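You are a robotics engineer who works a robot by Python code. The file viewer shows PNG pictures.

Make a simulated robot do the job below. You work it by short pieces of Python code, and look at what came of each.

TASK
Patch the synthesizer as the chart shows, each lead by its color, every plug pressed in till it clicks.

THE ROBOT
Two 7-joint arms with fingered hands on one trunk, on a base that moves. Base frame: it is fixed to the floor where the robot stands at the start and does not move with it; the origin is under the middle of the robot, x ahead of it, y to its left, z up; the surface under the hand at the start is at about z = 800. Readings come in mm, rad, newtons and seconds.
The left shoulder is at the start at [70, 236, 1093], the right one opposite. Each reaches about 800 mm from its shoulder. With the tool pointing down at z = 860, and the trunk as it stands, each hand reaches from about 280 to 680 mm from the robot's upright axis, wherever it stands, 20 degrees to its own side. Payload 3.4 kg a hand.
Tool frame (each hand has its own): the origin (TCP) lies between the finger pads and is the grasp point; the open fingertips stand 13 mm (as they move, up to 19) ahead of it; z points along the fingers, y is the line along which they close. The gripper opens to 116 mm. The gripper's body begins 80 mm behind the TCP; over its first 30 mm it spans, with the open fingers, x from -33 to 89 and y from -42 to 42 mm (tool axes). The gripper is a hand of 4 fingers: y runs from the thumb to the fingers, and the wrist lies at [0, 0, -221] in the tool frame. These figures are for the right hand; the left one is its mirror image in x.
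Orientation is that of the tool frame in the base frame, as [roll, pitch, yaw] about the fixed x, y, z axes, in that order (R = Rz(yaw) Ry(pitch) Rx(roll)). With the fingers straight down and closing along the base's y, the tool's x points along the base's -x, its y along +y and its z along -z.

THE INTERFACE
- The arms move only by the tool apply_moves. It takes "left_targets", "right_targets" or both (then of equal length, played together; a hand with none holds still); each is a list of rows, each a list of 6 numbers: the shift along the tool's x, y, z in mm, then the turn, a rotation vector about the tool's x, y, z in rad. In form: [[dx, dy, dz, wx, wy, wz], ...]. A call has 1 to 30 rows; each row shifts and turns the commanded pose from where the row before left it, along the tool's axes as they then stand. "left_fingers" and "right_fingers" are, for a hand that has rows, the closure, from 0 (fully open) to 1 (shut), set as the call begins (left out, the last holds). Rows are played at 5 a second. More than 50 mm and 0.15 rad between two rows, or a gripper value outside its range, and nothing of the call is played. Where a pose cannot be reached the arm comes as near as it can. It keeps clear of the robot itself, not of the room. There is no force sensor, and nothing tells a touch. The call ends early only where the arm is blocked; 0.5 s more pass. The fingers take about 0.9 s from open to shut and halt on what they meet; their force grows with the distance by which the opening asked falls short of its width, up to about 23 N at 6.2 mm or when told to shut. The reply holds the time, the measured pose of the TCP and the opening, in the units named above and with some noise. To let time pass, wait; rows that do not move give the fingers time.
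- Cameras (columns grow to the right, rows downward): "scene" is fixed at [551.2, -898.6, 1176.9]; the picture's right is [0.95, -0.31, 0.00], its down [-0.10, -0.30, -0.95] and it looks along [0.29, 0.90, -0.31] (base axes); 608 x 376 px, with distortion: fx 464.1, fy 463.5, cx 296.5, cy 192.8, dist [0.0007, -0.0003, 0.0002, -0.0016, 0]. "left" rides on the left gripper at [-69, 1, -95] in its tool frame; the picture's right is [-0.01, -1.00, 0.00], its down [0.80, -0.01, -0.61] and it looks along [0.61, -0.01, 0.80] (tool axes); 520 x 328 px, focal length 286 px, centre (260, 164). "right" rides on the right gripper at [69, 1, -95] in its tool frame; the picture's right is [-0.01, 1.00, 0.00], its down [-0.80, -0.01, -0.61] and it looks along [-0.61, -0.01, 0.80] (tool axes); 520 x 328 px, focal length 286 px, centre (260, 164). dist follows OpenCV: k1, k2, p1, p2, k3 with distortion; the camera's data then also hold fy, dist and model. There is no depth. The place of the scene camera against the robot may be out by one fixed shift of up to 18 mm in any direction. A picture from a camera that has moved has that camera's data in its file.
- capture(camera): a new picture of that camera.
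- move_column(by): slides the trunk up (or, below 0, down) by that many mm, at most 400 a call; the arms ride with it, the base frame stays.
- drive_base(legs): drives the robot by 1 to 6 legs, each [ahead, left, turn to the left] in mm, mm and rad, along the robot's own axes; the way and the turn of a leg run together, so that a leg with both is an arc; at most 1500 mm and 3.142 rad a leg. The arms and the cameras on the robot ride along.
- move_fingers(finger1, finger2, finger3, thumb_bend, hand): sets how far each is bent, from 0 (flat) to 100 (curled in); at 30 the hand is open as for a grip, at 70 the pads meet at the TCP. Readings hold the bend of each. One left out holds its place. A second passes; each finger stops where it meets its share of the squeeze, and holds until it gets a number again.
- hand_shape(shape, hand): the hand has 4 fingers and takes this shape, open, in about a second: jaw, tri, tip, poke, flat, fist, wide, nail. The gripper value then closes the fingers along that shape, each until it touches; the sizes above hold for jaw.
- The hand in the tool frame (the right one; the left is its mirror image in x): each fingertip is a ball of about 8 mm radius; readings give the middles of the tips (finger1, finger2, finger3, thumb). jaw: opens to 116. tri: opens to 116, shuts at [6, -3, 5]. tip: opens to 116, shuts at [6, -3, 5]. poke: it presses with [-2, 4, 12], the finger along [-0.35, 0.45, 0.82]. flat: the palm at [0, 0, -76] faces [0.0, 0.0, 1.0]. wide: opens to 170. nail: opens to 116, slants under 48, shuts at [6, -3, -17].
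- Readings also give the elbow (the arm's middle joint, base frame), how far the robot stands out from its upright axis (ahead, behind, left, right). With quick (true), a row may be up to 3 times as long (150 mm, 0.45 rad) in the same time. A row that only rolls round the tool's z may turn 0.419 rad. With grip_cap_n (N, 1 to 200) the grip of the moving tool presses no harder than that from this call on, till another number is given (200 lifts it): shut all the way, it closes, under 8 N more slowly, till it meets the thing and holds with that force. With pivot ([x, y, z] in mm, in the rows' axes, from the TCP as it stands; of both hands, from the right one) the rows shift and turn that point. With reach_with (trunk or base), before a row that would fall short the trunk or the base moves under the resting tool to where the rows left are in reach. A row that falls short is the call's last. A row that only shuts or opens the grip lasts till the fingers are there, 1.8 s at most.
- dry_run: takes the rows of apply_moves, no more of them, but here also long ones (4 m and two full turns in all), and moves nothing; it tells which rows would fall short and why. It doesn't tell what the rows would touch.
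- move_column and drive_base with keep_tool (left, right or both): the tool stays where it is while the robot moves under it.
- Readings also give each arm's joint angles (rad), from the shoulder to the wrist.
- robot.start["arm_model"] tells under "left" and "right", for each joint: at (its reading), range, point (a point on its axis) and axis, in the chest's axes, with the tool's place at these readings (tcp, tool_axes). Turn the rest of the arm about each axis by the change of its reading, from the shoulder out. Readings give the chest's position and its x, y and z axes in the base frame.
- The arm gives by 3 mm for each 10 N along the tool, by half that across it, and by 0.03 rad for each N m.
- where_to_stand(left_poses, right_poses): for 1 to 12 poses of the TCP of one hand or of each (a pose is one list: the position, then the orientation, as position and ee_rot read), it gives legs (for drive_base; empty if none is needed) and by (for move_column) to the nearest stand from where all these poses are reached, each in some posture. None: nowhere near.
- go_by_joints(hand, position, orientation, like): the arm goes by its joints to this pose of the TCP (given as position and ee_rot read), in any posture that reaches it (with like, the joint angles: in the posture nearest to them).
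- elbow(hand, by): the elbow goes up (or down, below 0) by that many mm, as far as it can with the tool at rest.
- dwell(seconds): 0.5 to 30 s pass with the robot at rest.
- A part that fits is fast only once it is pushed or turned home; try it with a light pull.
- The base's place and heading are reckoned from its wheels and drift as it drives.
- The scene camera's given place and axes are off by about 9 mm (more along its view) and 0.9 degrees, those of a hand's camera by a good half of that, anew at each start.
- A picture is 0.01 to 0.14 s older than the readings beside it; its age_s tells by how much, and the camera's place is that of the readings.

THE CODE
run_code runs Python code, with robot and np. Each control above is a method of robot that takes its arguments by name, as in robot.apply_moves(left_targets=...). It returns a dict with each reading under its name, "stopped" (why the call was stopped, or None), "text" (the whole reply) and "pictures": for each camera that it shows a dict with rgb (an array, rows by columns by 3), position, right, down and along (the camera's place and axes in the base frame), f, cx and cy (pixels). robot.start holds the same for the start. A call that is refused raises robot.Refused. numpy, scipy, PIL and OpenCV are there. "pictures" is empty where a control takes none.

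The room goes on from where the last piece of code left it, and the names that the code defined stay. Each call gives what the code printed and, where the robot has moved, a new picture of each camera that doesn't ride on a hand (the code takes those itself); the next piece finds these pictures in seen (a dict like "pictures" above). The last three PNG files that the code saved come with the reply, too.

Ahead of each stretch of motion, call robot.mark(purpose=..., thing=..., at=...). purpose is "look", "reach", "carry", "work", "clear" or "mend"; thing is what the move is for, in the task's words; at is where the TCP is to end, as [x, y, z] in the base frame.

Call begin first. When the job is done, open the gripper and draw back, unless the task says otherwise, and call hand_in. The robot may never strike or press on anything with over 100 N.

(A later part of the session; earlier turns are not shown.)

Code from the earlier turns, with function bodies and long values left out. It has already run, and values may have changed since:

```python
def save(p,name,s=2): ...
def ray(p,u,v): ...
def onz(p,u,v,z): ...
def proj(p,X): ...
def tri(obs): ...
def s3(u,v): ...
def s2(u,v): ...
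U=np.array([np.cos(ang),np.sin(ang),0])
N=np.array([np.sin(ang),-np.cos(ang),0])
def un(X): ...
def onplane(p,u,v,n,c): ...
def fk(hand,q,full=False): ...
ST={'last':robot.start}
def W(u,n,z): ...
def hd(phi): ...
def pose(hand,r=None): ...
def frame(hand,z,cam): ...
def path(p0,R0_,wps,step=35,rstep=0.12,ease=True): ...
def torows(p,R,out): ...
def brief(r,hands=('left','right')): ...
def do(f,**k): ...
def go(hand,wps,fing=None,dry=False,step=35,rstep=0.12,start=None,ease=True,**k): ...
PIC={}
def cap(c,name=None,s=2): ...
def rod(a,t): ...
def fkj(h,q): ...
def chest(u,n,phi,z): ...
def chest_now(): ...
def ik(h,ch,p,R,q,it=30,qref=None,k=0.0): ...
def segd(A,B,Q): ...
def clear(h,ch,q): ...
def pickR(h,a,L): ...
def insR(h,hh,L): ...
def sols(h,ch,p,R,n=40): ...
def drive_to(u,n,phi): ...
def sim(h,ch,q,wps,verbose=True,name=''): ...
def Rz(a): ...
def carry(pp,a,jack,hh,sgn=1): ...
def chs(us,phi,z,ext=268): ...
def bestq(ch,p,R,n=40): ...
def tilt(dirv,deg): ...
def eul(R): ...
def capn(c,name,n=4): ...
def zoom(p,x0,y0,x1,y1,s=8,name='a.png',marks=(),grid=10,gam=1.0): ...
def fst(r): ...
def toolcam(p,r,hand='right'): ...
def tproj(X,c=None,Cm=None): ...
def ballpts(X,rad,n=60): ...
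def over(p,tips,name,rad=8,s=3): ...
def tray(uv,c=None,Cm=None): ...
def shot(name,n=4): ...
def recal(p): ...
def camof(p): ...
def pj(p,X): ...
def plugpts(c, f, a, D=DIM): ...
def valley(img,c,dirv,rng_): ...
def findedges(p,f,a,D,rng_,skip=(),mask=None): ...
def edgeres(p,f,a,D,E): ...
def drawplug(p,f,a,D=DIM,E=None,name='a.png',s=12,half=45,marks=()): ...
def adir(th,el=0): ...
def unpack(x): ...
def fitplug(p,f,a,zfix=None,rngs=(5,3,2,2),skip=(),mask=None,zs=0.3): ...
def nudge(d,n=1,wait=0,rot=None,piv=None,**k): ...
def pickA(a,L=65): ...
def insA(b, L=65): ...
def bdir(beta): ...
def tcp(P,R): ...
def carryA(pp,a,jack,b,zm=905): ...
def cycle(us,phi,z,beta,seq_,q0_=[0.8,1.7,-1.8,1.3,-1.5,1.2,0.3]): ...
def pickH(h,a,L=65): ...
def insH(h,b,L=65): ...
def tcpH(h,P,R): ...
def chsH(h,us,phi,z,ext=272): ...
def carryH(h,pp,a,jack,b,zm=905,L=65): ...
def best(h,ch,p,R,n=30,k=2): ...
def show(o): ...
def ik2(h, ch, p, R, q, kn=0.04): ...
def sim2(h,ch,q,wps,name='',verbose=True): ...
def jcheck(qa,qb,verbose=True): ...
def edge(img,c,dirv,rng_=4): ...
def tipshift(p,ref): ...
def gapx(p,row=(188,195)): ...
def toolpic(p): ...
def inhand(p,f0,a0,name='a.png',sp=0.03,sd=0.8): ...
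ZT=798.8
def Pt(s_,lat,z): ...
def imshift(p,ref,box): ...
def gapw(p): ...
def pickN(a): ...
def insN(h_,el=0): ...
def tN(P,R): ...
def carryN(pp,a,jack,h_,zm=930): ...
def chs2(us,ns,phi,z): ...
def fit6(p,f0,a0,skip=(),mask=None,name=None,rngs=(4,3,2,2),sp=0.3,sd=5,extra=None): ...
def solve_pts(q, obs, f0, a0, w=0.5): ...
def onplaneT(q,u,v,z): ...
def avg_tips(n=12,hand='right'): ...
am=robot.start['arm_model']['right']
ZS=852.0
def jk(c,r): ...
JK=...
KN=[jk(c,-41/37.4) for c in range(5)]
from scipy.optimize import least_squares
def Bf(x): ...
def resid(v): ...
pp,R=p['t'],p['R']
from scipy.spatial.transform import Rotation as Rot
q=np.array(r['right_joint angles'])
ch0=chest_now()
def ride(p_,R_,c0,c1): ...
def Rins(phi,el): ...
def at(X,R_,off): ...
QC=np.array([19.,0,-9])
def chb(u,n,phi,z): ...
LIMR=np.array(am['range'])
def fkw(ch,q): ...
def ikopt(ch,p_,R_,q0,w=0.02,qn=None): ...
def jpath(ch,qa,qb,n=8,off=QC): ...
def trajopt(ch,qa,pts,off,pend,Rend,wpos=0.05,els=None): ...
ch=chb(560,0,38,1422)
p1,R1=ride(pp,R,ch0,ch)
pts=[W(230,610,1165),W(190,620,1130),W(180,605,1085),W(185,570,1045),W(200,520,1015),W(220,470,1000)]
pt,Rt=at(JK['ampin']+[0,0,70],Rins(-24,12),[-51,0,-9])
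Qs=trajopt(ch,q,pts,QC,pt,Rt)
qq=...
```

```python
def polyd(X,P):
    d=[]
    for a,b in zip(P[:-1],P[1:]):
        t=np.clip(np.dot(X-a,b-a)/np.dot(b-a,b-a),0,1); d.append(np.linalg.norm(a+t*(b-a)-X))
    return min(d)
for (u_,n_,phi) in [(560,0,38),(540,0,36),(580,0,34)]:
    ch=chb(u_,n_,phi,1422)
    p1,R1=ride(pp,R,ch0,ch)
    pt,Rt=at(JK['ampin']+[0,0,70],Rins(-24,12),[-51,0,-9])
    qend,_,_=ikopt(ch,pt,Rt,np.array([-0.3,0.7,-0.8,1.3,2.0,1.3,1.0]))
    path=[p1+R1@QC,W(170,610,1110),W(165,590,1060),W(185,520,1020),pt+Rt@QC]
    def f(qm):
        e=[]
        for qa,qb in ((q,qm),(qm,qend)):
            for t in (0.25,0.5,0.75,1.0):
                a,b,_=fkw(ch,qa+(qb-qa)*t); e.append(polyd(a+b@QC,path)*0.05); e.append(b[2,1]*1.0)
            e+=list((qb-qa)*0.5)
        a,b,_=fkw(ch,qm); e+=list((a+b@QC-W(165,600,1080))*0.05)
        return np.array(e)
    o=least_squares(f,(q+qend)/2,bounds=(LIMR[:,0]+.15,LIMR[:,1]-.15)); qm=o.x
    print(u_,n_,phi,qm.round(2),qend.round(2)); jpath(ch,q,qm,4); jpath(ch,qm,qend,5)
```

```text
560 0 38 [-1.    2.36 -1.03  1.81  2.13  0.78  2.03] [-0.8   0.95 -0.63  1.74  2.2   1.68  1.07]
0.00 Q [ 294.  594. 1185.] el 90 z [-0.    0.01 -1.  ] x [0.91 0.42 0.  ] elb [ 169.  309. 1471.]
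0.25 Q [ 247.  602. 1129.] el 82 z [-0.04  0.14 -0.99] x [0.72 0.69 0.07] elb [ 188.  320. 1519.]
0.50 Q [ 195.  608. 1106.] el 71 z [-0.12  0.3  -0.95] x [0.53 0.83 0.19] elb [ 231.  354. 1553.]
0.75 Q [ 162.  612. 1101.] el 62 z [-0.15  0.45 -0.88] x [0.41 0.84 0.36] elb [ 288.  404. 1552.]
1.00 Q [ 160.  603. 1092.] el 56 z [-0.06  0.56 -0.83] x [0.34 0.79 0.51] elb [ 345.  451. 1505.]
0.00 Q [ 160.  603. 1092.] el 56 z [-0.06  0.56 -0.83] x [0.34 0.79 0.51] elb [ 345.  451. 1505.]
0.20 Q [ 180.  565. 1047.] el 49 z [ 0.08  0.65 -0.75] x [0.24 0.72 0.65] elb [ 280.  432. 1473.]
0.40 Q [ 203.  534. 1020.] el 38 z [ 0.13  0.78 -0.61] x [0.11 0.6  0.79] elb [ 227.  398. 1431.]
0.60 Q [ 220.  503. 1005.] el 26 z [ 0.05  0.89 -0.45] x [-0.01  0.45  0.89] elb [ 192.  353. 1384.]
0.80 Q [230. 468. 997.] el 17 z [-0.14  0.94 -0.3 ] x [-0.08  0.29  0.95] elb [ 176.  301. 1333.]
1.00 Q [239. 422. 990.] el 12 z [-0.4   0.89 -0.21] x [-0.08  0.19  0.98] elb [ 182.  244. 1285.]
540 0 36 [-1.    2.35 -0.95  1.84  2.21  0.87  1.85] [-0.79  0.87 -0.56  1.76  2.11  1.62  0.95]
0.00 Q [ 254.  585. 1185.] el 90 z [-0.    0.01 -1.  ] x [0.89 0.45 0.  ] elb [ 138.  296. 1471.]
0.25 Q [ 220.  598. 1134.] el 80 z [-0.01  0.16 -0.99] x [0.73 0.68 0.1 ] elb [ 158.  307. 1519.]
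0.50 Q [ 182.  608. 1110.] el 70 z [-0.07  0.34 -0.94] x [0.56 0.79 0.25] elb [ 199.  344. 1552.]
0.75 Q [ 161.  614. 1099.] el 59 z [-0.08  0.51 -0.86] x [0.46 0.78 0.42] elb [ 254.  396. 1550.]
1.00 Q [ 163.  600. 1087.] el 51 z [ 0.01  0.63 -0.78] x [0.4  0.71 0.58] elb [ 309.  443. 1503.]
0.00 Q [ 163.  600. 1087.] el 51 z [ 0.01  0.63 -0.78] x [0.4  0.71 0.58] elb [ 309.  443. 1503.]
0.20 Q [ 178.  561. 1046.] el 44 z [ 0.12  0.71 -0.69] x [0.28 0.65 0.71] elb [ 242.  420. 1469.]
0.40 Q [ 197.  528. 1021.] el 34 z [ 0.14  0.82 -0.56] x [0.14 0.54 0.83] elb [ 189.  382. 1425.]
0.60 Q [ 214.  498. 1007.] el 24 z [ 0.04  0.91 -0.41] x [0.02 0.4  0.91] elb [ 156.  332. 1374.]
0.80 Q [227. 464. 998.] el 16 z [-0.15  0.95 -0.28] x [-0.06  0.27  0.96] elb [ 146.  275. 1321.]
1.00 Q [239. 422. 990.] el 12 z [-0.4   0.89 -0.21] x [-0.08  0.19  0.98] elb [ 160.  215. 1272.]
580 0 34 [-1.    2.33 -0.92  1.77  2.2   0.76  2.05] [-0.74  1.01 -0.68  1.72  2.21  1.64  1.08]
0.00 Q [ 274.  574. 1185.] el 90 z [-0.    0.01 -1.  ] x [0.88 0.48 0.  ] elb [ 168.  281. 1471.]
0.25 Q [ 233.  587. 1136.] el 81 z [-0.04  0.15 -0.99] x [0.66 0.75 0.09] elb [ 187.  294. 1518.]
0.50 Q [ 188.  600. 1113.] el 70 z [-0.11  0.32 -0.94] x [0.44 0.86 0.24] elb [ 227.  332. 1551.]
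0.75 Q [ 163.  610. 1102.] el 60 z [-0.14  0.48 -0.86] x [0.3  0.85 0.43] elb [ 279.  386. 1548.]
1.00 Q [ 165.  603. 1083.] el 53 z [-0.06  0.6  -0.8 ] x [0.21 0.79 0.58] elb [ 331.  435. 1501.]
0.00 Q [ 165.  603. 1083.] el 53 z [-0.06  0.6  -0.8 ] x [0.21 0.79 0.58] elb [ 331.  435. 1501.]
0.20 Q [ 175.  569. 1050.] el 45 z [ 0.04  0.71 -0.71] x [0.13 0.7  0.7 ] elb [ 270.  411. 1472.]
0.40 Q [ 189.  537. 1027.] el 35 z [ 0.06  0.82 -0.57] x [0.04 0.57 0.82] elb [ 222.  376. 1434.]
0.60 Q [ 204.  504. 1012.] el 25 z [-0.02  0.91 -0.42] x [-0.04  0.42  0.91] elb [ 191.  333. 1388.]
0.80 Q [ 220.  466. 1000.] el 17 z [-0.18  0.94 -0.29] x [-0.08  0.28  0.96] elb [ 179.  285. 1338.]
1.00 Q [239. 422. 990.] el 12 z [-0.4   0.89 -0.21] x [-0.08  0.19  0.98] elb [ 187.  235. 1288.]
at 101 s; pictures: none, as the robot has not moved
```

```python
def simq(ch,q,wps,p0,R0,step=20,rs=0.08):
    q=q.copy()
    for (p1_,R1_) in wps:
        rv=Rot.from_matrix(R1_@R0.T).as_rotvec()
        n=int(max(np.linalg.norm(p1_-p0)/step,np.linalg.norm(rv)/rs))+1
        for i in range(1,n+1):
            q,e=ik('right',ch,p0+(p1_-p0)*i/n,Rot.from_rotvec(rv*i/n).as_matrix()@R0,q)
        p0,R0=p1_,R1_
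    return q,e
for (u_,n_,phi) in [(560,0,38),(540,0,36)]:
  for el,ph in ((85,20),(80,0),(75,10)):
    ch=chb(u_,n_,phi,1422)
    p1,R1=ride(pp,R,ch0,ch)
    pt,Rt=at(JK['ampin']+[0,0,70],Rins(-24,12),[-51,0,-9])
    qend,_,_=ikopt(ch,pt,Rt,np.array([-0.3,0.7,-0.8,1.3,2.0,1.3,1.0]))
    qm,e=simq(ch,q,[at(W(165,605,1065),Rins(ph,el),QC)],p1,R1)
    print(u_,n_,phi,el,ph,qm.round(2),round(e,4),qend.round(2)); jpath(ch,qm,qend,5)
```

```text
560 0 38 85 20 [ 0.99  1.89 -1.73  1.4   1.97 -0.84  1.23] 0.0 [-0.8   0.95 -0.63  1.74  2.2   1.68  1.07]
0.00 Q [ 165.  605. 1065.] el 85 z [ 0.03  0.08 -1.  ] x [0.34 0.94 0.09] elb [ 171.  322. 1451.]
0.20 Q [ 276.  662. 1021.] el 67 z [ 0.17  0.35 -0.92] x [0.47 0.79 0.39] elb [ 197.  364. 1430.]
0.40 Q [374. 650. 976.] el 50 z [ 0.35  0.55 -0.76] x [0.39 0.65 0.65] elb [ 213.  380. 1384.]
0.60 Q [405. 601. 952.] el 34 z [ 0.35  0.74 -0.57] x [0.14 0.56 0.82] elb [ 215.  363. 1331.]
0.80 Q [352. 529. 952.] el 23 z [ 0.08  0.91 -0.4 ] x [-0.09  0.4   0.91] elb [ 202.  314. 1293.]
1.00 Q [239. 422. 990.] el 12 z [-0.4   0.89 -0.21] x [-0.08  0.19  0.98] elb [ 182.  244. 1285.]
560 0 38 80 0 [ 0.97  1.95 -1.74  1.52  1.86 -0.7   1.7 ] 0.0 [-0.8   0.95 -0.63  1.74  2.2   1.68  1.07]
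0.00 Q [ 165.  605. 1065.] el 80 z [ 0.    0.17 -0.98] x [0.   0.98 0.17] elb [ 167.  310. 1460.]
0.20 Q [ 285.  658. 1029.] el 63 z [ 0.19  0.41 -0.89] x [0.21 0.87 0.45] elb [ 193.  359. 1439.]
0.40 Q [385. 644. 990.] el 46 z [ 0.39  0.58 -0.72] x [0.18 0.72 0.67] elb [ 211.  379. 1392.]
0.60 Q [414. 597. 967.] el 31 z [ 0.39  0.76 -0.52] x [-0.03  0.58  0.82] elb [ 213.  364. 1337.]
0.80 Q [356. 529. 961.] el 22 z [ 0.1   0.92 -0.37] x [-0.18  0.38  0.91] elb [ 202.  315. 1295.]
1.00 Q [239. 422. 990.] el 12 z [-0.4   0.89 -0.21] x [-0.08  0.19  0.98] elb [ 182.  244. 1285.]
560 0 38 75 10 [ 1.03  1.99 -1.83  1.54  1.92 -0.59  1.44] 0.0 [-0.8   0.95 -0.63  1.74  2.2   1.68  1.07]
0.00 Q [ 165.  605. 1065.] el 75 z [ 0.04  0.25 -0.97] x [0.17 0.95 0.26] elb [ 162.  298. 1460.]
0.20 Q [ 277.  663. 1041.] el 59 z [ 0.2   0.48 -0.85] x [0.34 0.79 0.52] elb [ 189.  352. 1445.]
0.40 Q [ 376.  652. 1003.] el 43 z [ 0.37  0.63 -0.69] x [0.27 0.63 0.72] elb [ 209.  378. 1398.]
0.60 Q [408. 602. 975.] el 30 z [ 0.37  0.78 -0.5 ] x [0.05 0.52 0.85] elb [ 213.  366. 1341.]
0.80 Q [355. 530. 965.] el 21 z [ 0.08  0.93 -0.36] x [-0.13  0.37  0.92] elb [ 202.  317. 1296.]
1.00 Q [239. 422. 990.] el 12 z [-0.4   0.89 -0.21] x [-0.08  0.19  0.98] elb [ 182.  244. 1285.]
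540 0 36 85 20 [ 0.96  1.85 -1.65  1.46  1.88 -0.85  1.34] 0.0 [-0.79  0.87 -0.56  1.76  2.11  1.62  0.95]
0.00 Q [ 165.  605. 1065.] el 85 z [ 0.03  0.08 -1.  ] x [0.34 0.94 0.09] elb [ 146.  319. 1448.]
0.20 Q [ 292.  650. 1017.] el 66 z [ 0.23  0.33 -0.91] x [0.49 0.77 0.4 ] elb [ 170.  360. 1420.]
0.40 Q [396. 632. 978.] el 47 z [ 0.44  0.52 -0.73] x [0.38 0.63 0.67] elb [ 186.  371. 1369.]
0.60 Q [426. 587. 961.] el 31 z [ 0.44  0.73 -0.52] x [0.11 0.53 0.84] elb [ 188.  347. 1315.]
0.80 Q [364. 525. 961.] el 21 z [ 0.13  0.92 -0.36] x [-0.12  0.38  0.92] elb [ 177.  291. 1277.]
1.00 Q [239. 422. 990.] el 12 z [-0.4   0.89 -0.21] x [-0.08  0.19  0.98] elb [ 160.  215. 1272.]
540 0 36 80 0 [ 0.94  1.9  -1.66  1.58  1.76 -0.72  1.82] 0.0 [-0.79  0.87 -0.56  1.76  2.11  1.62  0.95]
0.00 Q [ 165.  605. 1065.] el 80 z [ 0.    0.17 -0.98] x [0.   0.98 0.17] elb [ 142.  309. 1457.]
0.20 Q [ 301.  645. 1025.] el 62 z [ 0.26  0.38 -0.89] x [0.23 0.87 0.44] elb [ 166.  354. 1429.]
0.40 Q [407. 624. 992.] el 44 z [ 0.49  0.54 -0.69] x [0.17 0.71 0.68] elb [ 183.  369. 1377.]
0.60 Q [434. 582. 977.] el 28 z [ 0.48  0.74 -0.47] x [-0.06  0.56  0.83] elb [ 186.  347. 1320.]
0.80 Q [368. 524. 971.] el 20 z [ 0.15  0.93 -0.33] x [-0.21  0.36  0.91] elb [ 176.  292. 1280.]
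1.00 Q [239. 422. 990.] el 12 z [-0.4   0.89 -0.21] x [-0.08  0.19  0.98] elb [ 160.  215. 1272.]
540 0 36 75 10 [ 0.98  1.94 -1.74  1.6   1.81 -0.6   1.58] 0.0 [-0.79  0.87 -0.56  1.76  2.11  1.62  0.95]
0.00 Q [ 165.  605. 1065.] el 75 z [ 0.04  0.25 -0.97] x [0.17 0.95 0.26] elb [ 137.  298. 1459.]
0.20 Q [ 294.  649. 1035.] el 58 z [ 0.27  0.45 -0.85] x [0.34 0.78 0.52] elb [ 163.  349. 1435.]
0.40 Q [ 399.  629. 1003.] el 41 z [ 0.48  0.58 -0.66] x [0.25 0.62 0.74] elb [ 181.  369. 1383.]
0.60 Q [428. 585. 984.] el 27 z [ 0.46  0.76 -0.45] x [0.01 0.5  0.86] elb [ 185.  349. 1324.]
0.80 Q [366. 524. 974.] el 19 z [ 0.14  0.94 -0.32] x [-0.17  0.34  0.92] elb [ 176.  294. 1281.]
1.00 Q [239. 422. 990.] el 12 z [-0.4   0.89 -0.21] x [-0.08  0.19  0.98] elb [ 160.  215. 1272.]
at 101 s; pictures: none, as the robot has not moved
```

```python
ch=chb(580,-10,35,1422); p1,R1=ride(pp,R,ch0,ch)
robot.mark(purpose='carry',thing='blue lead to AMP IN',at=list(np.round(p1,1)))
o=drive_to(580,-10,35)
r=ST['last']; print(r['t'],r['stopped'],r['robot x, y, heading'],un(np.array(r['right_position'])))
p=shot('c5'); save(p,'c5.png')
```

```text
[26.36 41.14] -0.6212526803190929
t 103.1 stopped None base [441.6, 368.5, -0.269] chest [443.3, 369.5, 1422.2]
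left p [1055.5  543.1 1430.3] un [1162.06  242.18 1430.3 ] gap 115.7 q [1.304, 1.73, -1.187, 2.086, -1.059, 0.257, -1.988] elb un [1023.9 -261.9 1436.8]
right p [ 567.9 -270.7 1174.7] un [ 270.98  567.76 1174.7 ] gap 0.0 q [1.023, 1.965, -1.286, 1.765, 1.724, -1.309, 0.906] elb un [ 171.28  283.46 1469.4 ]
base un [575.09  -8.47   0.  ] 35.58743531098085 [592.0, 263.0, 572.0, 654.0]
103.1 None [441.6, 368.5, -0.269] [ 270.98  567.76 1174.7 ]
at 105 s; pictures: scene, c5.png
```

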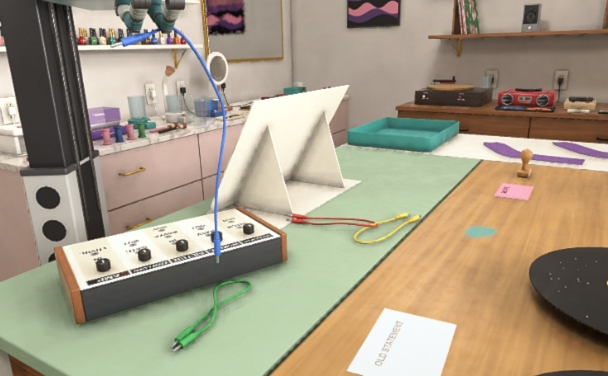

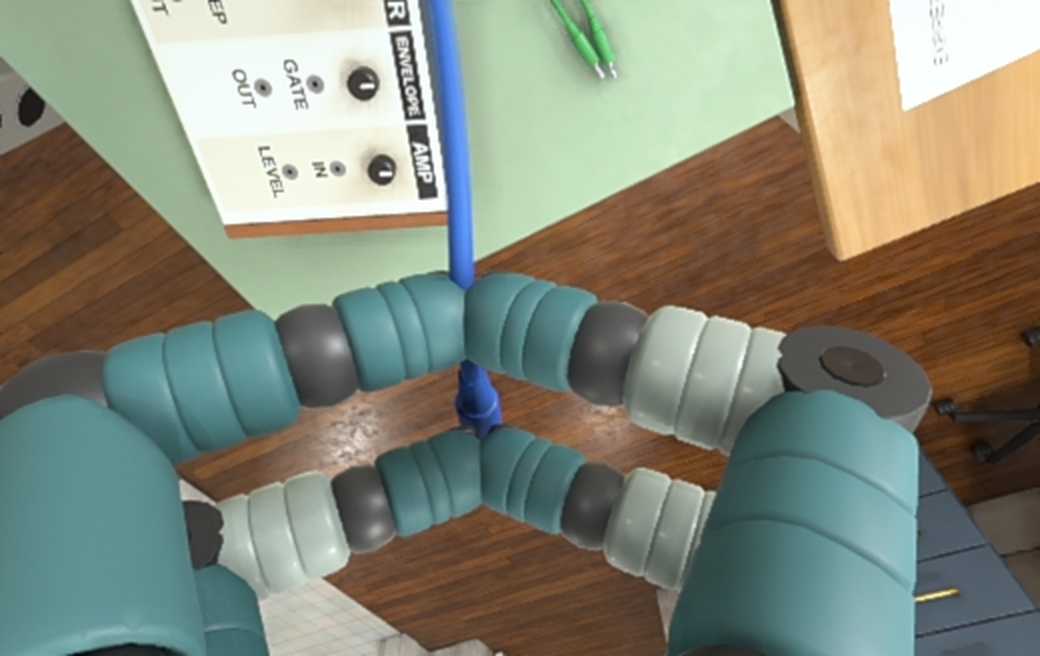

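```python
p=PIC['c5']
def blob(p,u,v,r=3,dark=True,it=3):
    g=p['rgb'].astype(float).mean(2)
    for _ in range(it):
        x0,y0=int(round(u)),int(round(v)); R_=int(r)+2
        ys,xs=np.mgrid[y0-R_:y0+R_+1,x0-R_:x0+R_+1]
        w=g[ys,xs]; d=np.hypot(xs-u,ys-v)
        ring=np.median(w[(d>r-0.5)&(d<r+1)])
        ww=np.clip(ring-w if dark else w-ring,0,None)*(d<=r)
        ww=np.clip(ww-0.15*ww.max(),0,None)
        u,v=(ww*xs).sum()/ww.sum(),(ww*ys).sum()/ww.sum()
    return np.array([u,v])
OB5={}
for k,uv in {'gate':(157,41.5),'envout':(131,43.5),'ampin':(168.5,84),'level':(144.5,86)}.items():
    OB5[k]=blob(p,*uv,r=2.6); X=onz(p,*OB5[k],ZS); print(k,OB5[k].round(2),un(X).round(1),un(X-JK[k]).round(1))
for uv in [(300,38),(307,38),(240,122),(396,53),(130,157)]: print(uv,un(onz(p,*uv,ZT+2)).round())
s=capn('scene','s18',4); save(s,'s.png')
pp,R=p['t'],p['R']
def onplane(p,u,v,X0,nrm):
    o=np.array(p['position']); d=ray(p,u,v); d=d[1] if isinstance(d,tuple) else d
    return o+d*np.dot(X0-o,nrm)/np.dot(d,nrm)
print(pj(s,pp+R@[19,0,-18]),pj(s,pp+R@[-19,0,-18]))
zoom(s,100,5,200,65,s=10,name='a.png',grid=10)
```

```text
gate [157.06  41.66] [301.7 439.  852. ] [0.6 4.2 0. ]
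envout [131.    43.38] [316.6 405.7 852. ] [-0.2  4.9  0. ]
ampin [168.24  84.01] [246.  413.9 852. ] [1.1 5.1 0. ]
level [144.37  85.46] [261.  380.7 852. ] [0.4 5.8 0. ]
(300, 38) [199. 617. 801.]
(307, 38) [194. 626. 801.]
(240, 122) [114. 461. 801.]
(396, 53) [106. 745. 801.]
(130, 157) [148. 224. 801.]
[166.38  25.95] [134.81  25.44]
zoom a.png px = 100-0.5+X/10, 5-0.5+Y/10
at 106 s; pictures: s.png, a.png
```

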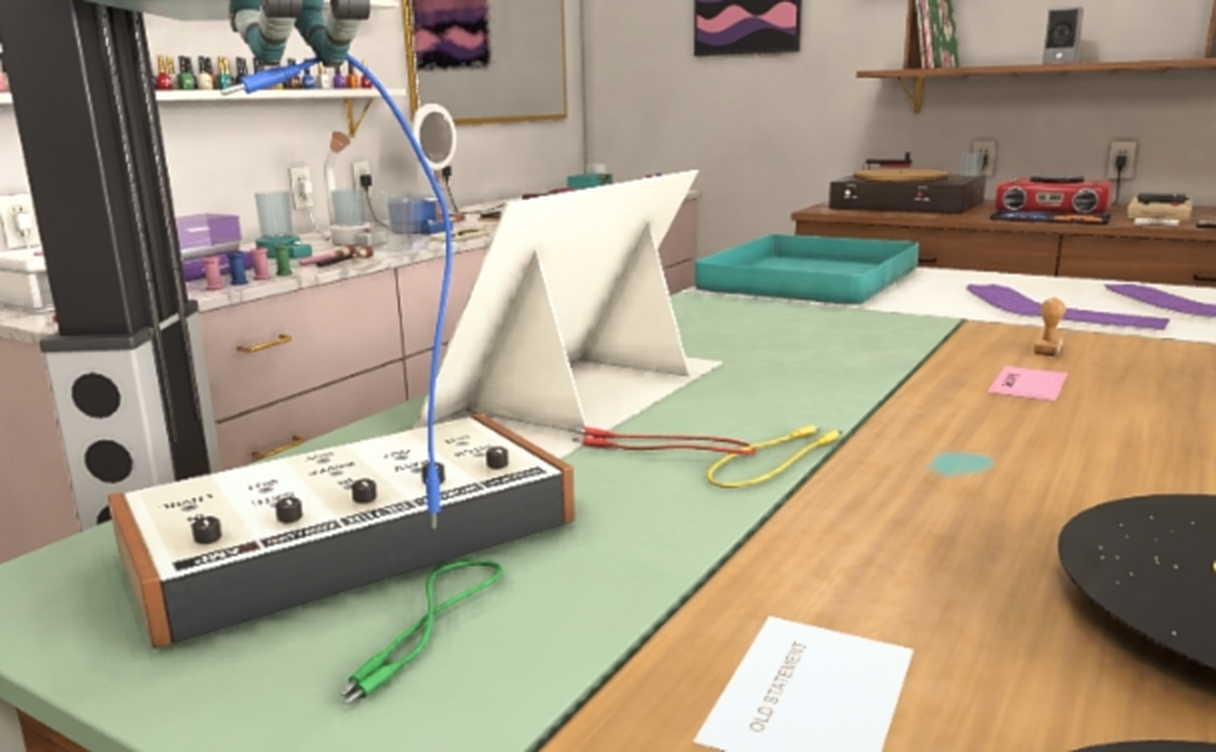

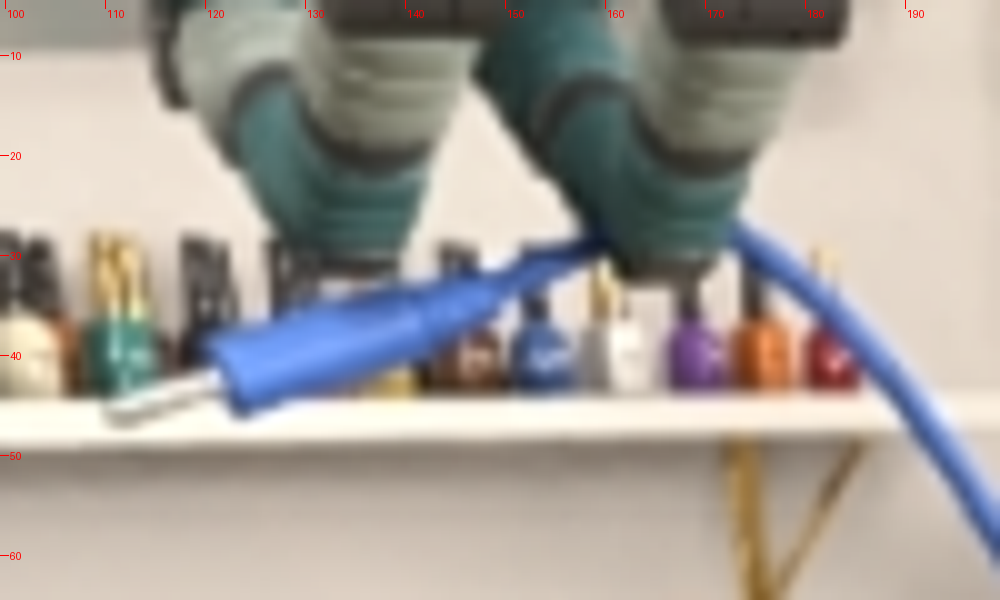

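```python
for k in JK: JK[k]=JK[k]+0.5*U+5*N
KN=[x+0.5*U+5*N for x in KN]
ch=chest_now(); q=np.array(ST['last']['right_joint angles'])
TIP=np.array([-48.6,2,10.])
import io,contextlib
def quiet(f,*a,**k):
    b=io.StringIO()
    with contextlib.redirect_stdout(b): o=f(*a,**k)
    return o,b.getvalue()
def simpath(ch,q,wps,p0,R0,step=25,rs=0.1):
    q=q.copy(); Qs=[]; es=[]
    for (p1_,R1_) in wps:
        rv=Rot.from_matrix(R1_@R0.T).as_rotvec()
        n=int(max(np.linalg.norm(p1_-p0)/step,np.linalg.norm(rv)/rs))+1
        for i in range(1,n+1):
            q,e=ik('right',ch,p0+(p1_-p0)*i/n,Rot.from_rotvec(rv*i/n).as_matrix()@R0,q); Qs.append(q); es.append(e)
        p0,R0=p1_,R1_
    Qs=np.array(Qs); m=np.minimum(Qs-LIMR[:,0],LIMR[:,1]-Qs).min()
    return Qs,max(es),m
VAR={}
for nm,(f1,e1,f2,e2,f3,e3) in {'a':(15,70,-15,45,-24,25),'b':(35,65,10,40,-15,22),'c':(25,60,0,35,-20,20),'d':(45,60,25,35,-5,20),'e':(0,75,-24,55,-24,30),'f':(40,70,20,50,0,30)}.items():
    wps=[at(W(235,540,1160),Rins(f1,e1),QC),at(W(200,490,1105),Rins(f2,e2),QC),at(W(205,455,1030),Rins(f3,e3),QC),at(JK['ampin']+[0,0,45],Rins(-24,15),TIP),at(JK['ampin']+[0,0,-10],Rins(-24,15),TIP)]
    Qs,e,m=simpath(ch,q,wps,pp,R); VAR[nm]=wps
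    print(nm,Qs[-1].round(2),round(e,3),round(m,2),np.abs(np.diff(Qs,axis=0)).max().round(2))
    o,txt=quiet(go,'right',wps,dry=True,step=40,rstep=0.14); print('   ',txt[:300].split('right fingertips')[0])
```

```text
a [ 1.61  2.53 -2.33  2.12  0.19 -0.54  2.91] 0.861 0.03 0.33
Traceback (most recent call last):
  File "code92", line 26, in <module>
    o,txt=quiet(go,'right',wps,dry=True,step=40,rstep=0.14); print('   ',txt[:300].split('right fingertips')[0])
          ~~~~~^^^^^^^^^^^^^^^^^^^^^^^^^^^^^^^^^^^^^^^^^^^^
  File "code92", line 9, in quiet
    with contextlib.redirect_stdout(b): o=f(*a,**k)
                                          ~^^^^^^^^
  File "code5", line 45, in go
    out=path(p,R,wps,step,rstep,ease); rows=torows(p,R,out)
TypeError: 'list' object is not callable
at 106 s; pictures: none, as the robot has not moved
```

```python
import types,builtins
def names(c):
    s_=set(c.co_names)
    for k_ in c.co_consts:
        if isinstance(k_,types.CodeType): s_|=names(k_)
    return s_
G=globals()
for fn in ['pose','do','go','torows','nudge','drive_to','shot','capn','save','zoom','onz','tri','ray','pj','toolpic','onplaneT','fitplug','drawplug','fit6','inhand','frame','pickN','insN','tN','sim2','best','chest_now','chs2','clear','ik','fkj','brief','fst','imshift','un','W','hd','eul','adir']:
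    f_=G[fn]
    print(fn,{n_:type(G[n_]).__name__ for n_ in names(f_.__code__) if n_ in G and n_ not in ('np','robot')})
```

```text
pose {'Rot': 'type', 'ST': 'dict'}
do {'ST': 'dict'}
go {'do': 'function', 'Rot': 'type', 'pose': 'function', 'path': 'list', 'brief': 'function', 'T': 'ndarray', 'torows': 'function'}
torows {'Rot': 'type', 'T': 'ndarray'}
nudge {'do': 'function', 'un': 'function', 'PP': 'ndarray', 'fst': 'function', 'pose': 'function', 'T': 'ndarray'}
drive_to {'do': 'function', 'un': 'function', 'hd': 'function', 'ST': 'dict', 'brief': 'function', 'W': 'function'}
shot {'Rot': 'type', 'Cm0': 'ndarray', 'recal': 'function', 'pose': 'function', 'ST': 'dict', 'T': 'ndarray', 'capn': 'function', 'cn': 'ndarray'}
capn {'PIC': 'dict'}
save {'Image': 'module', 'save': 'function'}
zoom {'Image': 'module', 'save': 'function', 'ImageDraw': 'module'}
onz {'ray': 'function'}
tri {'proj': 'function', 'ray': 'function'}
ray {}
pj {'camof': 'function'}
toolpic {'recal': 'function'}
onplaneT {'ray': 'function'}
fitplug {'un': 'function', 'x': 'ndarray', 'U': 'ndarray', 'N': 'ndarray', 'findedges': 'function', 'adir': 'function', 'DIM': 'dict', 'least_squares': 'function', 'edgeres': 'function'}
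drawplug {'pj': 'function', 'ImageDraw': 'module', 'save': 'function', 'Image': 'module', 'plugpts': 'function'}
fit6 {'findedges': 'function', 'x': 'ndarray', 'least_squares': 'function', 'drawplug': 'function', 'edgeres': 'function', 'DIM': 'dict', 'toolpic': 'function'}
inhand {'x': 'ndarray', 'pj': 'function', 'findedges': 'function', 'DIM': 'dict', 'least_squares': 'function', 'drawplug': 'function', 'edgeres': 'function', 'toolpic': 'function'}
frame {}
pickN {'Z': 'ndarray', 'frame': 'function'}
insN {'Z': 'ndarray', 'frame': 'function'}
tN {'PN': 'ndarray'}
sim2 {'ik2': 'function', 'fkj': 'function', 'path': 'list', 'clear': 'function', 'LIM': 'dict'}
best {'sols': 'function'}
chest_now {'ST': 'dict', 'T': 'ndarray'}
chs2 {'chest': 'function'}
clear {'un': 'function', 'segd': 'function', 'CH': 'ndarray', 'fkj': 'function', 'T': 'ndarray'}
ik {'Rot': 'type', 'fkj': 'function', 'T': 'ndarray', 'LIM': 'dict'}
fkj {'MP': 'dict', 'T': 'ndarray', 'rod': 'function'}
brief {'un': 'function', 'pose': 'function'}
fst {}
imshift {'cv2': 'module'}
un {'U': 'ndarray', 'N': 'ndarray'}
W {'Z': 'ndarray', 'U': 'ndarray', 'N': 'ndarray'}
hd {'U': 'ndarray', 'N': 'ndarray'}
eul {'Rot': 'type'}
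adir {'Z': 'ndarray', 'U': 'ndarray', 'N': 'ndarray'}
at 106 s; pictures: none, as the robot has not moved
```

```python
def path(p_,R_,wps,step=35,rstep=0.12,ease=True):
    Ps=[np.array(p_,float)]+[np.array(w[0],float) for w in wps]; Rs=[R_]+[w[1] for w in wps]
    rv=[Rot.from_matrix(Rs[i+1]@Rs[i].T).as_rotvec() for i in range(len(wps))]
    Ls=[max(np.linalg.norm(Ps[i+1]-Ps[i])/step,np.linalg.norm(rv[i])/rstep,1e-6) for i in range(len(wps))]
    cum=np.r_[0,np.cumsum(Ls)]; tot=cum[-1]
    if ease and tot>1.0:
        n=int(np.ceil(tot+1)); w=np.ones(n); w[0]=w[-1]=0.5
    else:
        n=max(int(np.ceil(tot)),1); w=np.ones(n)
    ts=np.cumsum(w)/w.sum()*tot; out=[]
    for t in ts:
        i=min(np.searchsorted(cum,t,side='right')-1,len(wps)-1); fr=min((t-cum[i])/Ls[i],1)
        out.append((Ps[i]+(Ps[i+1]-Ps[i])*fr,Rot.from_rotvec(rv[i]*fr).as_matrix()@Rs[i]))
    return out
for nm,(f1,e1,f2,e2,f3,e3) in {'a':(15,70,-15,45,-24,25),'b':(35,65,10,40,-15,22),'c':(25,60,0,35,-20,20),'d':(45,60,25,35,-5,20),'e':(0,75,-24,55,-24,30),'f':(40,70,20,50,0,30)}.items():
    wps=[at(W(235,540,1160),Rins(f1,e1),QC),at(W(200,490,1105),Rins(f2,e2),QC),at(W(205,455,1030),Rins(f3,e3),QC),at(JK['ampin']+[0,0,45],Rins(-24,15),TIP),at(JK['ampin']+[0,0,-10],Rins(-24,15),TIP)]
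    Qs,e,m=simpath(ch,q,wps,pp,R); VAR[nm]=wps
    print(nm,Qs[-1].round(2),round(e,3),round(m,2),np.abs(np.diff(Qs,axis=0)).max().round(2))
    o,txt=quiet(go,'right',wps,dry=True,step=40,rstep=0.14); print('   ',txt[:600].split('right fingertips')[0])
```

```text
a [ 1.61  2.53 -2.33  2.12  0.19 -0.54  2.91] 0.861 0.03 0.33
    19 rows every row is in reach

b [ 1.43  2.5  -2.47  2.05  2.04  0.44  0.88] 0.798 0.01 0.97
    18 rows right hand would fall short: row 10 (row 10: joint 2 at its end (1 is at the shoulder); short by 13.0 mm and 0.105 rad; another posture of the arm reaches the last pose; with reach_with the robot looks for a place from which the rows are in reach)

c [ 1.49  2.5  -2.55  2.11  2.3   0.62  0.78] 0.719 0.02 1.69
    18 rows every row is in reach

d [ 1.51  2.55 -2.44  2.18  2.74  0.58  0.38] 0.755 0.02 1.3
    18 rows right hand would fall short: row 9, 10, 11, 12, 13, 14, 15, 16, 17 (row 9: joint 2, 5 at its end (1 is at the shoulder); short by 7.0 mm and 0.052 rad; another posture of the arm reaches the last pose; with reach_with the robot looks for a place from which the rows are in reach)

e [ 1.75  2.56 -2.45  2.05 -0.02 -0.53  3.  ] 0.77 0.0 0.24
    20 rows every row is in reach

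f [ 1.41  2.49 -2.48  2.06  2.09  0.44  0.87] 0.78 0.01 1.04
    17 rows right hand would fall short: row 9, 10, 11, 12, 13, 14, 15, 16, 17 (row 9: joint 2 at its end (1 is at the shoulder); short by 6.0 mm and 0.035 rad; another posture of the arm reaches the last pose; with reach_with the robot looks for a place from which the rows are in reach)
at 106 s; pictures: scene
```

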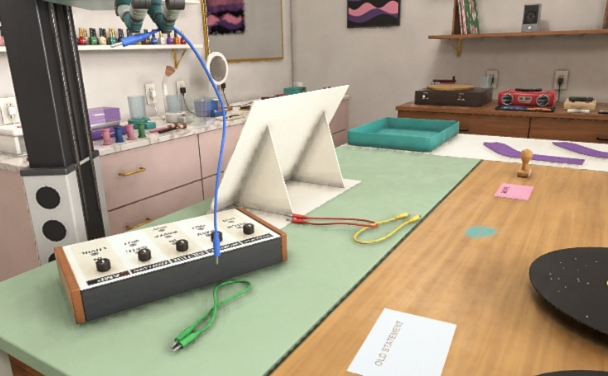

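```python
for (X,f2,e2) in [(W(200,500,1150),-20,40),(W(200,500,1150),-20,25),(W(200,490,1130),-24,20),(W(210,520,1160),-10,30)]:
    pt,Rt=at(X,Rins(f2,e2),QC)
    qm,e,m=ikopt(ch,pt,Rt,np.array([-0.3,1.0,-0.6,1.8,2.0,1.0,1.0]))
    print(un(X),e2,qm.round(2),round(e,3),round(m,2)); jpath(ch,q,qm,5)
    wps=[at(W(205,455,1030),Rins(-24,20),QC),at(JK['ampin']+[0,0,45],Rins(-24,15),TIP),at(JK['ampin']+[0,0,-10],Rins(-24,15),TIP)]
    Qs,e,m=simpath(ch,qm,wps,pt,Rt); print('   then',Qs[-1].round(2),round(e,3),round(m,2))
```

```text
[ 200.  500. 1150.] 40 [-0.1   2.28 -1.41  2.38  2.7   0.96  1.48] 0.001 0.14
0.00 Q [ 287.  575. 1185.] el 90 z [-0.    0.01 -1.  ] x [0.89 0.46 0.  ] elb [ 173.  285. 1471.]
0.20 Q [ 333.  569. 1147.] el 76 z [ 0.2   0.12 -0.97] x [0.78 0.58 0.23] elb [ 178.  282. 1494.]
0.40 Q [ 353.  561. 1125.] el 65 z [ 0.32  0.27 -0.91] x [0.54 0.73 0.41] elb [ 188.  286. 1519.]
0.60 Q [ 334.  553. 1114.] el 57 z [ 0.28  0.46 -0.84] x [0.22 0.82 0.52] elb [ 204.  295. 1543.]
0.80 Q [ 278.  536. 1118.] el 51 z [ 0.07  0.63 -0.77] x [-0.08  0.78  0.63] elb [ 226.  311. 1563.]
1.00 Q [ 200.  500. 1150.] el 40 z [-0.26  0.72 -0.64] x [-0.22  0.6   0.77] elb [ 252.  332. 1577.]
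   then [-0.12  0.92 -1.47  1.37  2.56  1.7   1.35] 0.0 0.16
[ 200.  500. 1150.] 25 [ 0.47  2.07 -1.87  2.32  2.57  1.24  1.2 ] 0.001 0.19
0.00 Q [ 287.  575. 1185.] el 90 z [-0.    0.01 -1.  ] x [0.89 0.46 0.  ] elb [ 173.  285. 1471.]
0.20 Q [ 349.  582. 1142.] el 72 z [ 0.26  0.18 -0.95] x [0.79 0.52 0.32] elb [ 175.  284. 1478.]
0.40 Q [ 379.  583. 1122.] el 56 z [ 0.41  0.39 -0.82] x [0.55 0.61 0.56] elb [ 176.  283. 1486.]
0.60 Q [ 359.  580. 1117.] el 44 z [ 0.36  0.63 -0.69] x [0.23 0.66 0.72] elb [ 179.  283. 1495.]
0.80 Q [ 291.  558. 1122.] el 35 z [ 0.09  0.82 -0.57] x [-0.05  0.58  0.82] elb [ 182.  284. 1505.]
1.00 Q [ 200.  500. 1150.] el 25 z [-0.31  0.85 -0.42] x [-0.14  0.4   0.91] elb [ 186.  285. 1515.]
   then [ 0.24  0.89 -2.    1.37  2.86  1.78  1.54] 0.0 0.0
[ 200.  490. 1130.] 20 [ 0.57  1.91 -2.    2.26  2.59  1.46  1.2 ] 0.0 0.26
0.00 Q [ 287.  575. 1185.] el 90 z [-0.    0.01 -1.  ] x [0.89 0.46 0.  ] elb [ 173.  285. 1471.]
0.20 Q [ 362.  589. 1137.] el 69 z [ 0.29  0.2  -0.93] x [0.78 0.51 0.36] elb [ 176.  290. 1471.]
0.40 Q [ 396.  595. 1114.] el 51 z [ 0.45  0.43 -0.78] x [0.5  0.6  0.62] elb [ 177.  294. 1471.]
0.60 Q [ 372.  593. 1104.] el 39 z [ 0.37  0.69 -0.63] x [0.15 0.62 0.77] elb [ 179.  297. 1471.]
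0.80 Q [ 296.  562. 1104.] el 30 z [ 0.05  0.86 -0.5 ] x [-0.11  0.51  0.86] elb [ 180.  299. 1471.]
1.00 Q [ 200.  490. 1130.] el 20 z [-0.38  0.86 -0.34] x [-0.14  0.31  0.94] elb [ 181.  301. 1472.]
   then [ 0.24  0.88 -2.01  1.37  2.86  1.78  1.54] 0.0 0.0
[ 210.  520. 1160.] 30 [ 0.19  2.18 -1.65  2.3   2.44  1.05  1.36] 0.001 0.21
0.00 Q [ 287.  575. 1185.] el 90 z [-0.    0.01 -1.  ] x [0.89 0.46 0.  ] elb [ 173.  285. 1471.]
0.20 Q [ 331.  578. 1143.] el 75 z [ 0.2   0.16 -0.97] x [0.8  0.54 0.25] elb [ 176.  283. 1486.]
0.40 Q [ 351.  575. 1120.] el 62 z [ 0.33  0.34 -0.88] x [0.6  0.65 0.47] elb [ 181.  283. 1503.]
0.60 Q [ 335.  570. 1114.] el 51 z [ 0.32  0.54 -0.78] x [0.32 0.71 0.63] elb [ 189.  286. 1520.]
0.80 Q [ 284.  555. 1125.] el 41 z [ 0.14  0.74 -0.66] x [0.06 0.66 0.75] elb [ 199.  292. 1536.]
1.00 Q [ 210.  520. 1160.] el 30 z [-0.15  0.85 -0.5 ] x [-0.09  0.49  0.87] elb [ 212.  302. 1552.]
   then [ 0.11  0.91 -1.8   1.37  2.74  1.76  1.47] 0.0 0.12
at 106 s; pictures: none, as the robot has not moved
```

```python
pt,Rt=at(W(205,500,1140),Rins(-18,42),QC)
qm,e,m=ikopt(ch,pt,Rt,np.array([-0.3,1.0,-0.6,1.8,2.0,1.0,1.0])); print(qm.round(2),m)
print(eul(Rt))
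robot.mark(purpose='carry',thing='blue lead to AMP IN',at=list(np.round(pt,1)))
r=do(robot.go_by_joints,hand='right',position=[float(x) for x in pt],orientation=[float(x) for x in eul(Rt)],like=[float(x) for x in qm])
print(r['t'],r['stopped'],r['right_joint angles'],un(np.array(r['right_position'])),un(pt))
p=shot('c6'); save(p,'c6.png')
```

```text
[-0.13  2.26 -1.39  2.36  2.67  0.92  1.49] 0.154898520452031
[3.141592653589793, -0.837758040957278, -1.2042771838760877]
108.9 None [-0.091, 2.26, -1.419, 2.36, 2.665, 0.913, 1.478] [ 206.44  494.13 1120.8 ] [ 206.86  494.27 1119.86]
at 111 s; pictures: scene, c6.png
```

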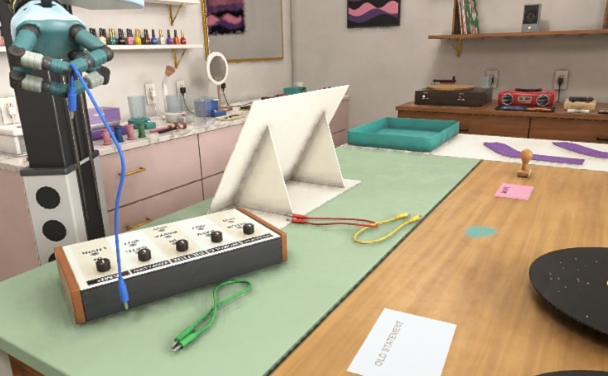

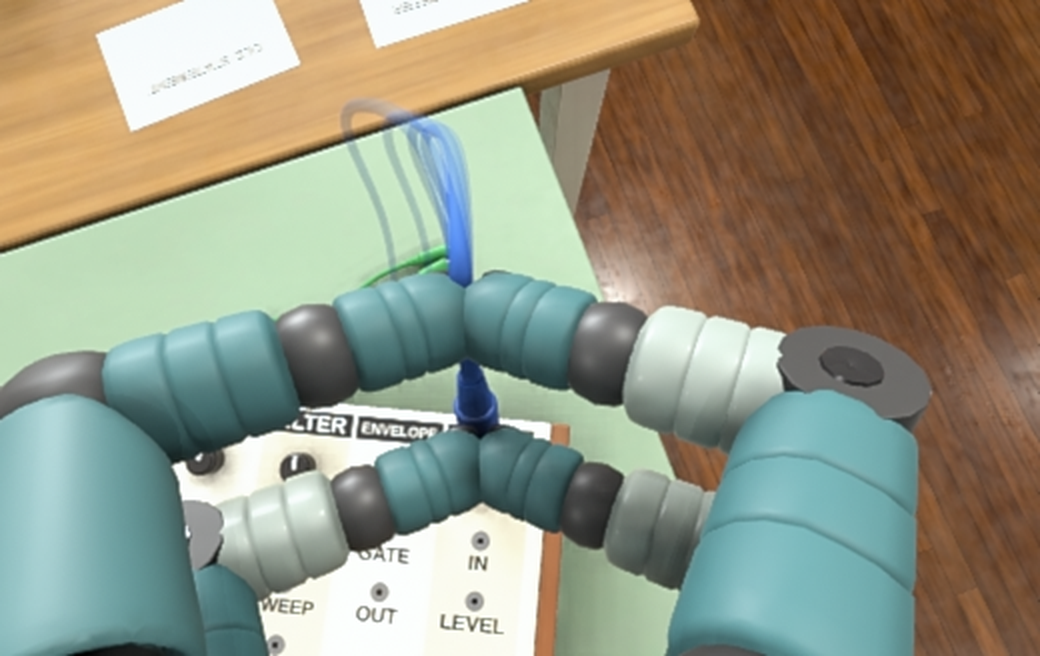

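```python
p=shot('c6'); s=capn('scene','s19',3); save(s,'s.png'); save(p,'c6.png')
OB6={}
for k,uv in {'ampin':(240,270),'level':(237,300.5),'envout':(189.5,296)}.items():
    OB6[k]=blob(p,*uv,r=2.6); X=onz(p,*OB6[k],ZS); print(k,OB6[k].round(2),un(X).round(1),un(X-JK[k]).round(1))
    o=tri([(PIC['c5'],*OB5[k]),(p,*OB6[k])]); print('   tri',un(o[0] if isinstance(o,tuple) else o).round(1), o[1] if isinstance(o,tuple) else '')
```

```text
ampin [239.81 270.05] [251.5 413.  852. ] [ 6.  -0.9  0. ]
   tri [249.1 415.8 859.6] [array([-1.5, -0.3]), array([ 0.8, -1.7])]
level [236.86 300.16] [266.4 379.5 852. ] [ 5.2 -0.4  0. ]
   tri [263.7 383.  859.6] [array([-1.6, -0.2]), array([ 0.7, -1.8])]
envout [189.1  295.73] [322.4 404.1 852. ] [ 5.1 -1.6  0. ]
   tri [318.4 407.3 859.4] [array([-1.9, -0.3]), array([ 1. , -1.9])]
at 113 s; pictures: s.png, c6.png
```

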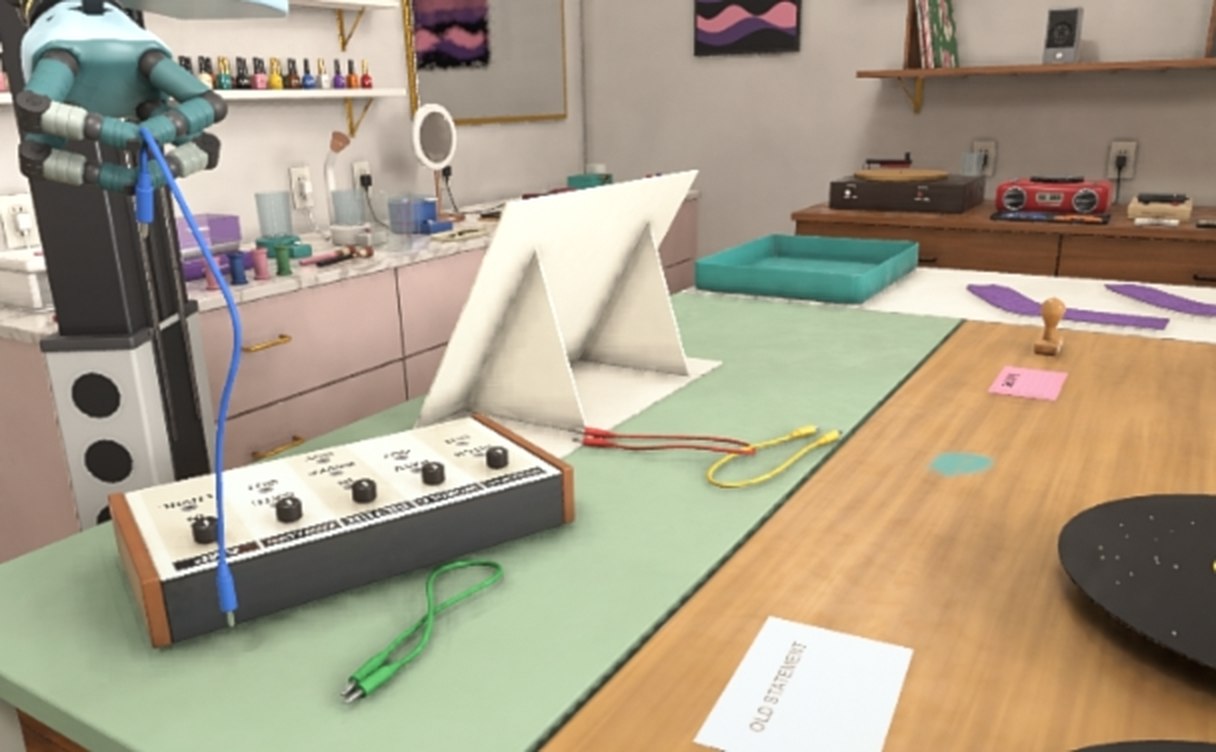

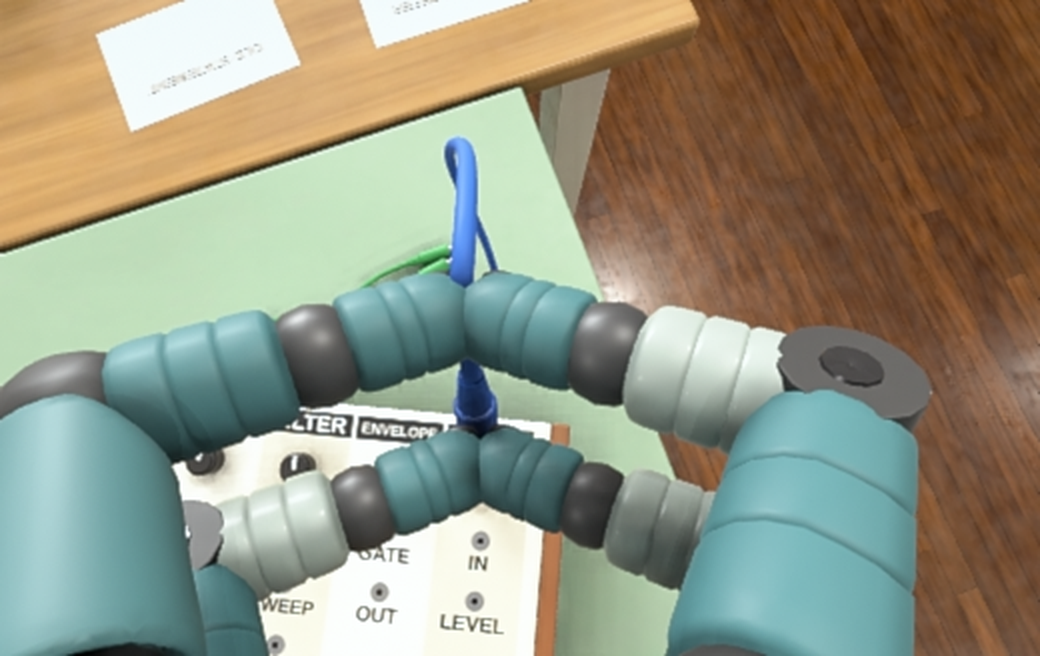

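```python
for k in JK: JK[k]=JK[k]+2.5*U
ch=chest_now(); q=np.array(ST['last']['right_joint angles']); pp,R=pose('right')
wps=[at(W(190,485,1075),Rins(-22,33),QC),at(W(215,455,1010),Rins(-24,22),QC)]
rest=[at(JK['ampin']+[0,0,45],Rins(-24,15),TIP),at(JK['ampin']+[0,0,-10],Rins(-24,15),TIP)]
Qs,e,m=simpath(ch,q,wps+rest,pp,R); print(Qs[-1].round(2),e,m)
o,txt=quiet(go,'right',wps+rest,dry=True,step=25); print(txt.split('right fingertips')[0])
if 'every row' in txt:
    robot.mark(purpose='carry',thing='blue plug to AMP IN',at=list(np.round(rest[0][0],1)))
    go('right',wps,step=22)
    p=shot('c7'); save(p,'c7.png'); s=capn('scene','s20',3); save(s,'s.png')
```

```text
[-0.11  0.91 -1.48  1.36  2.56  1.7   1.36] 8.337828539417655e-05 0.17724893338718894
12 rows every row is in reach

t 115.1 stopped None base [441.6, 368.5, -0.269] chest [443.5, 370.5, 1423.9]
right p [ 456.6 -219.6  989.4] un [216.65 458.01 989.4 ] gap 0.0 q [-0.108, 1.422, -1.473, 1.899, 2.635, 1.609, 1.342] elb un [ 208.13  337.11 1356.5 ]
 err [ 2.86 -0.12  0.39] [-0.05 -0.09 -0.04]
at 115 s; pictures: scene, c7.png, s.png
```

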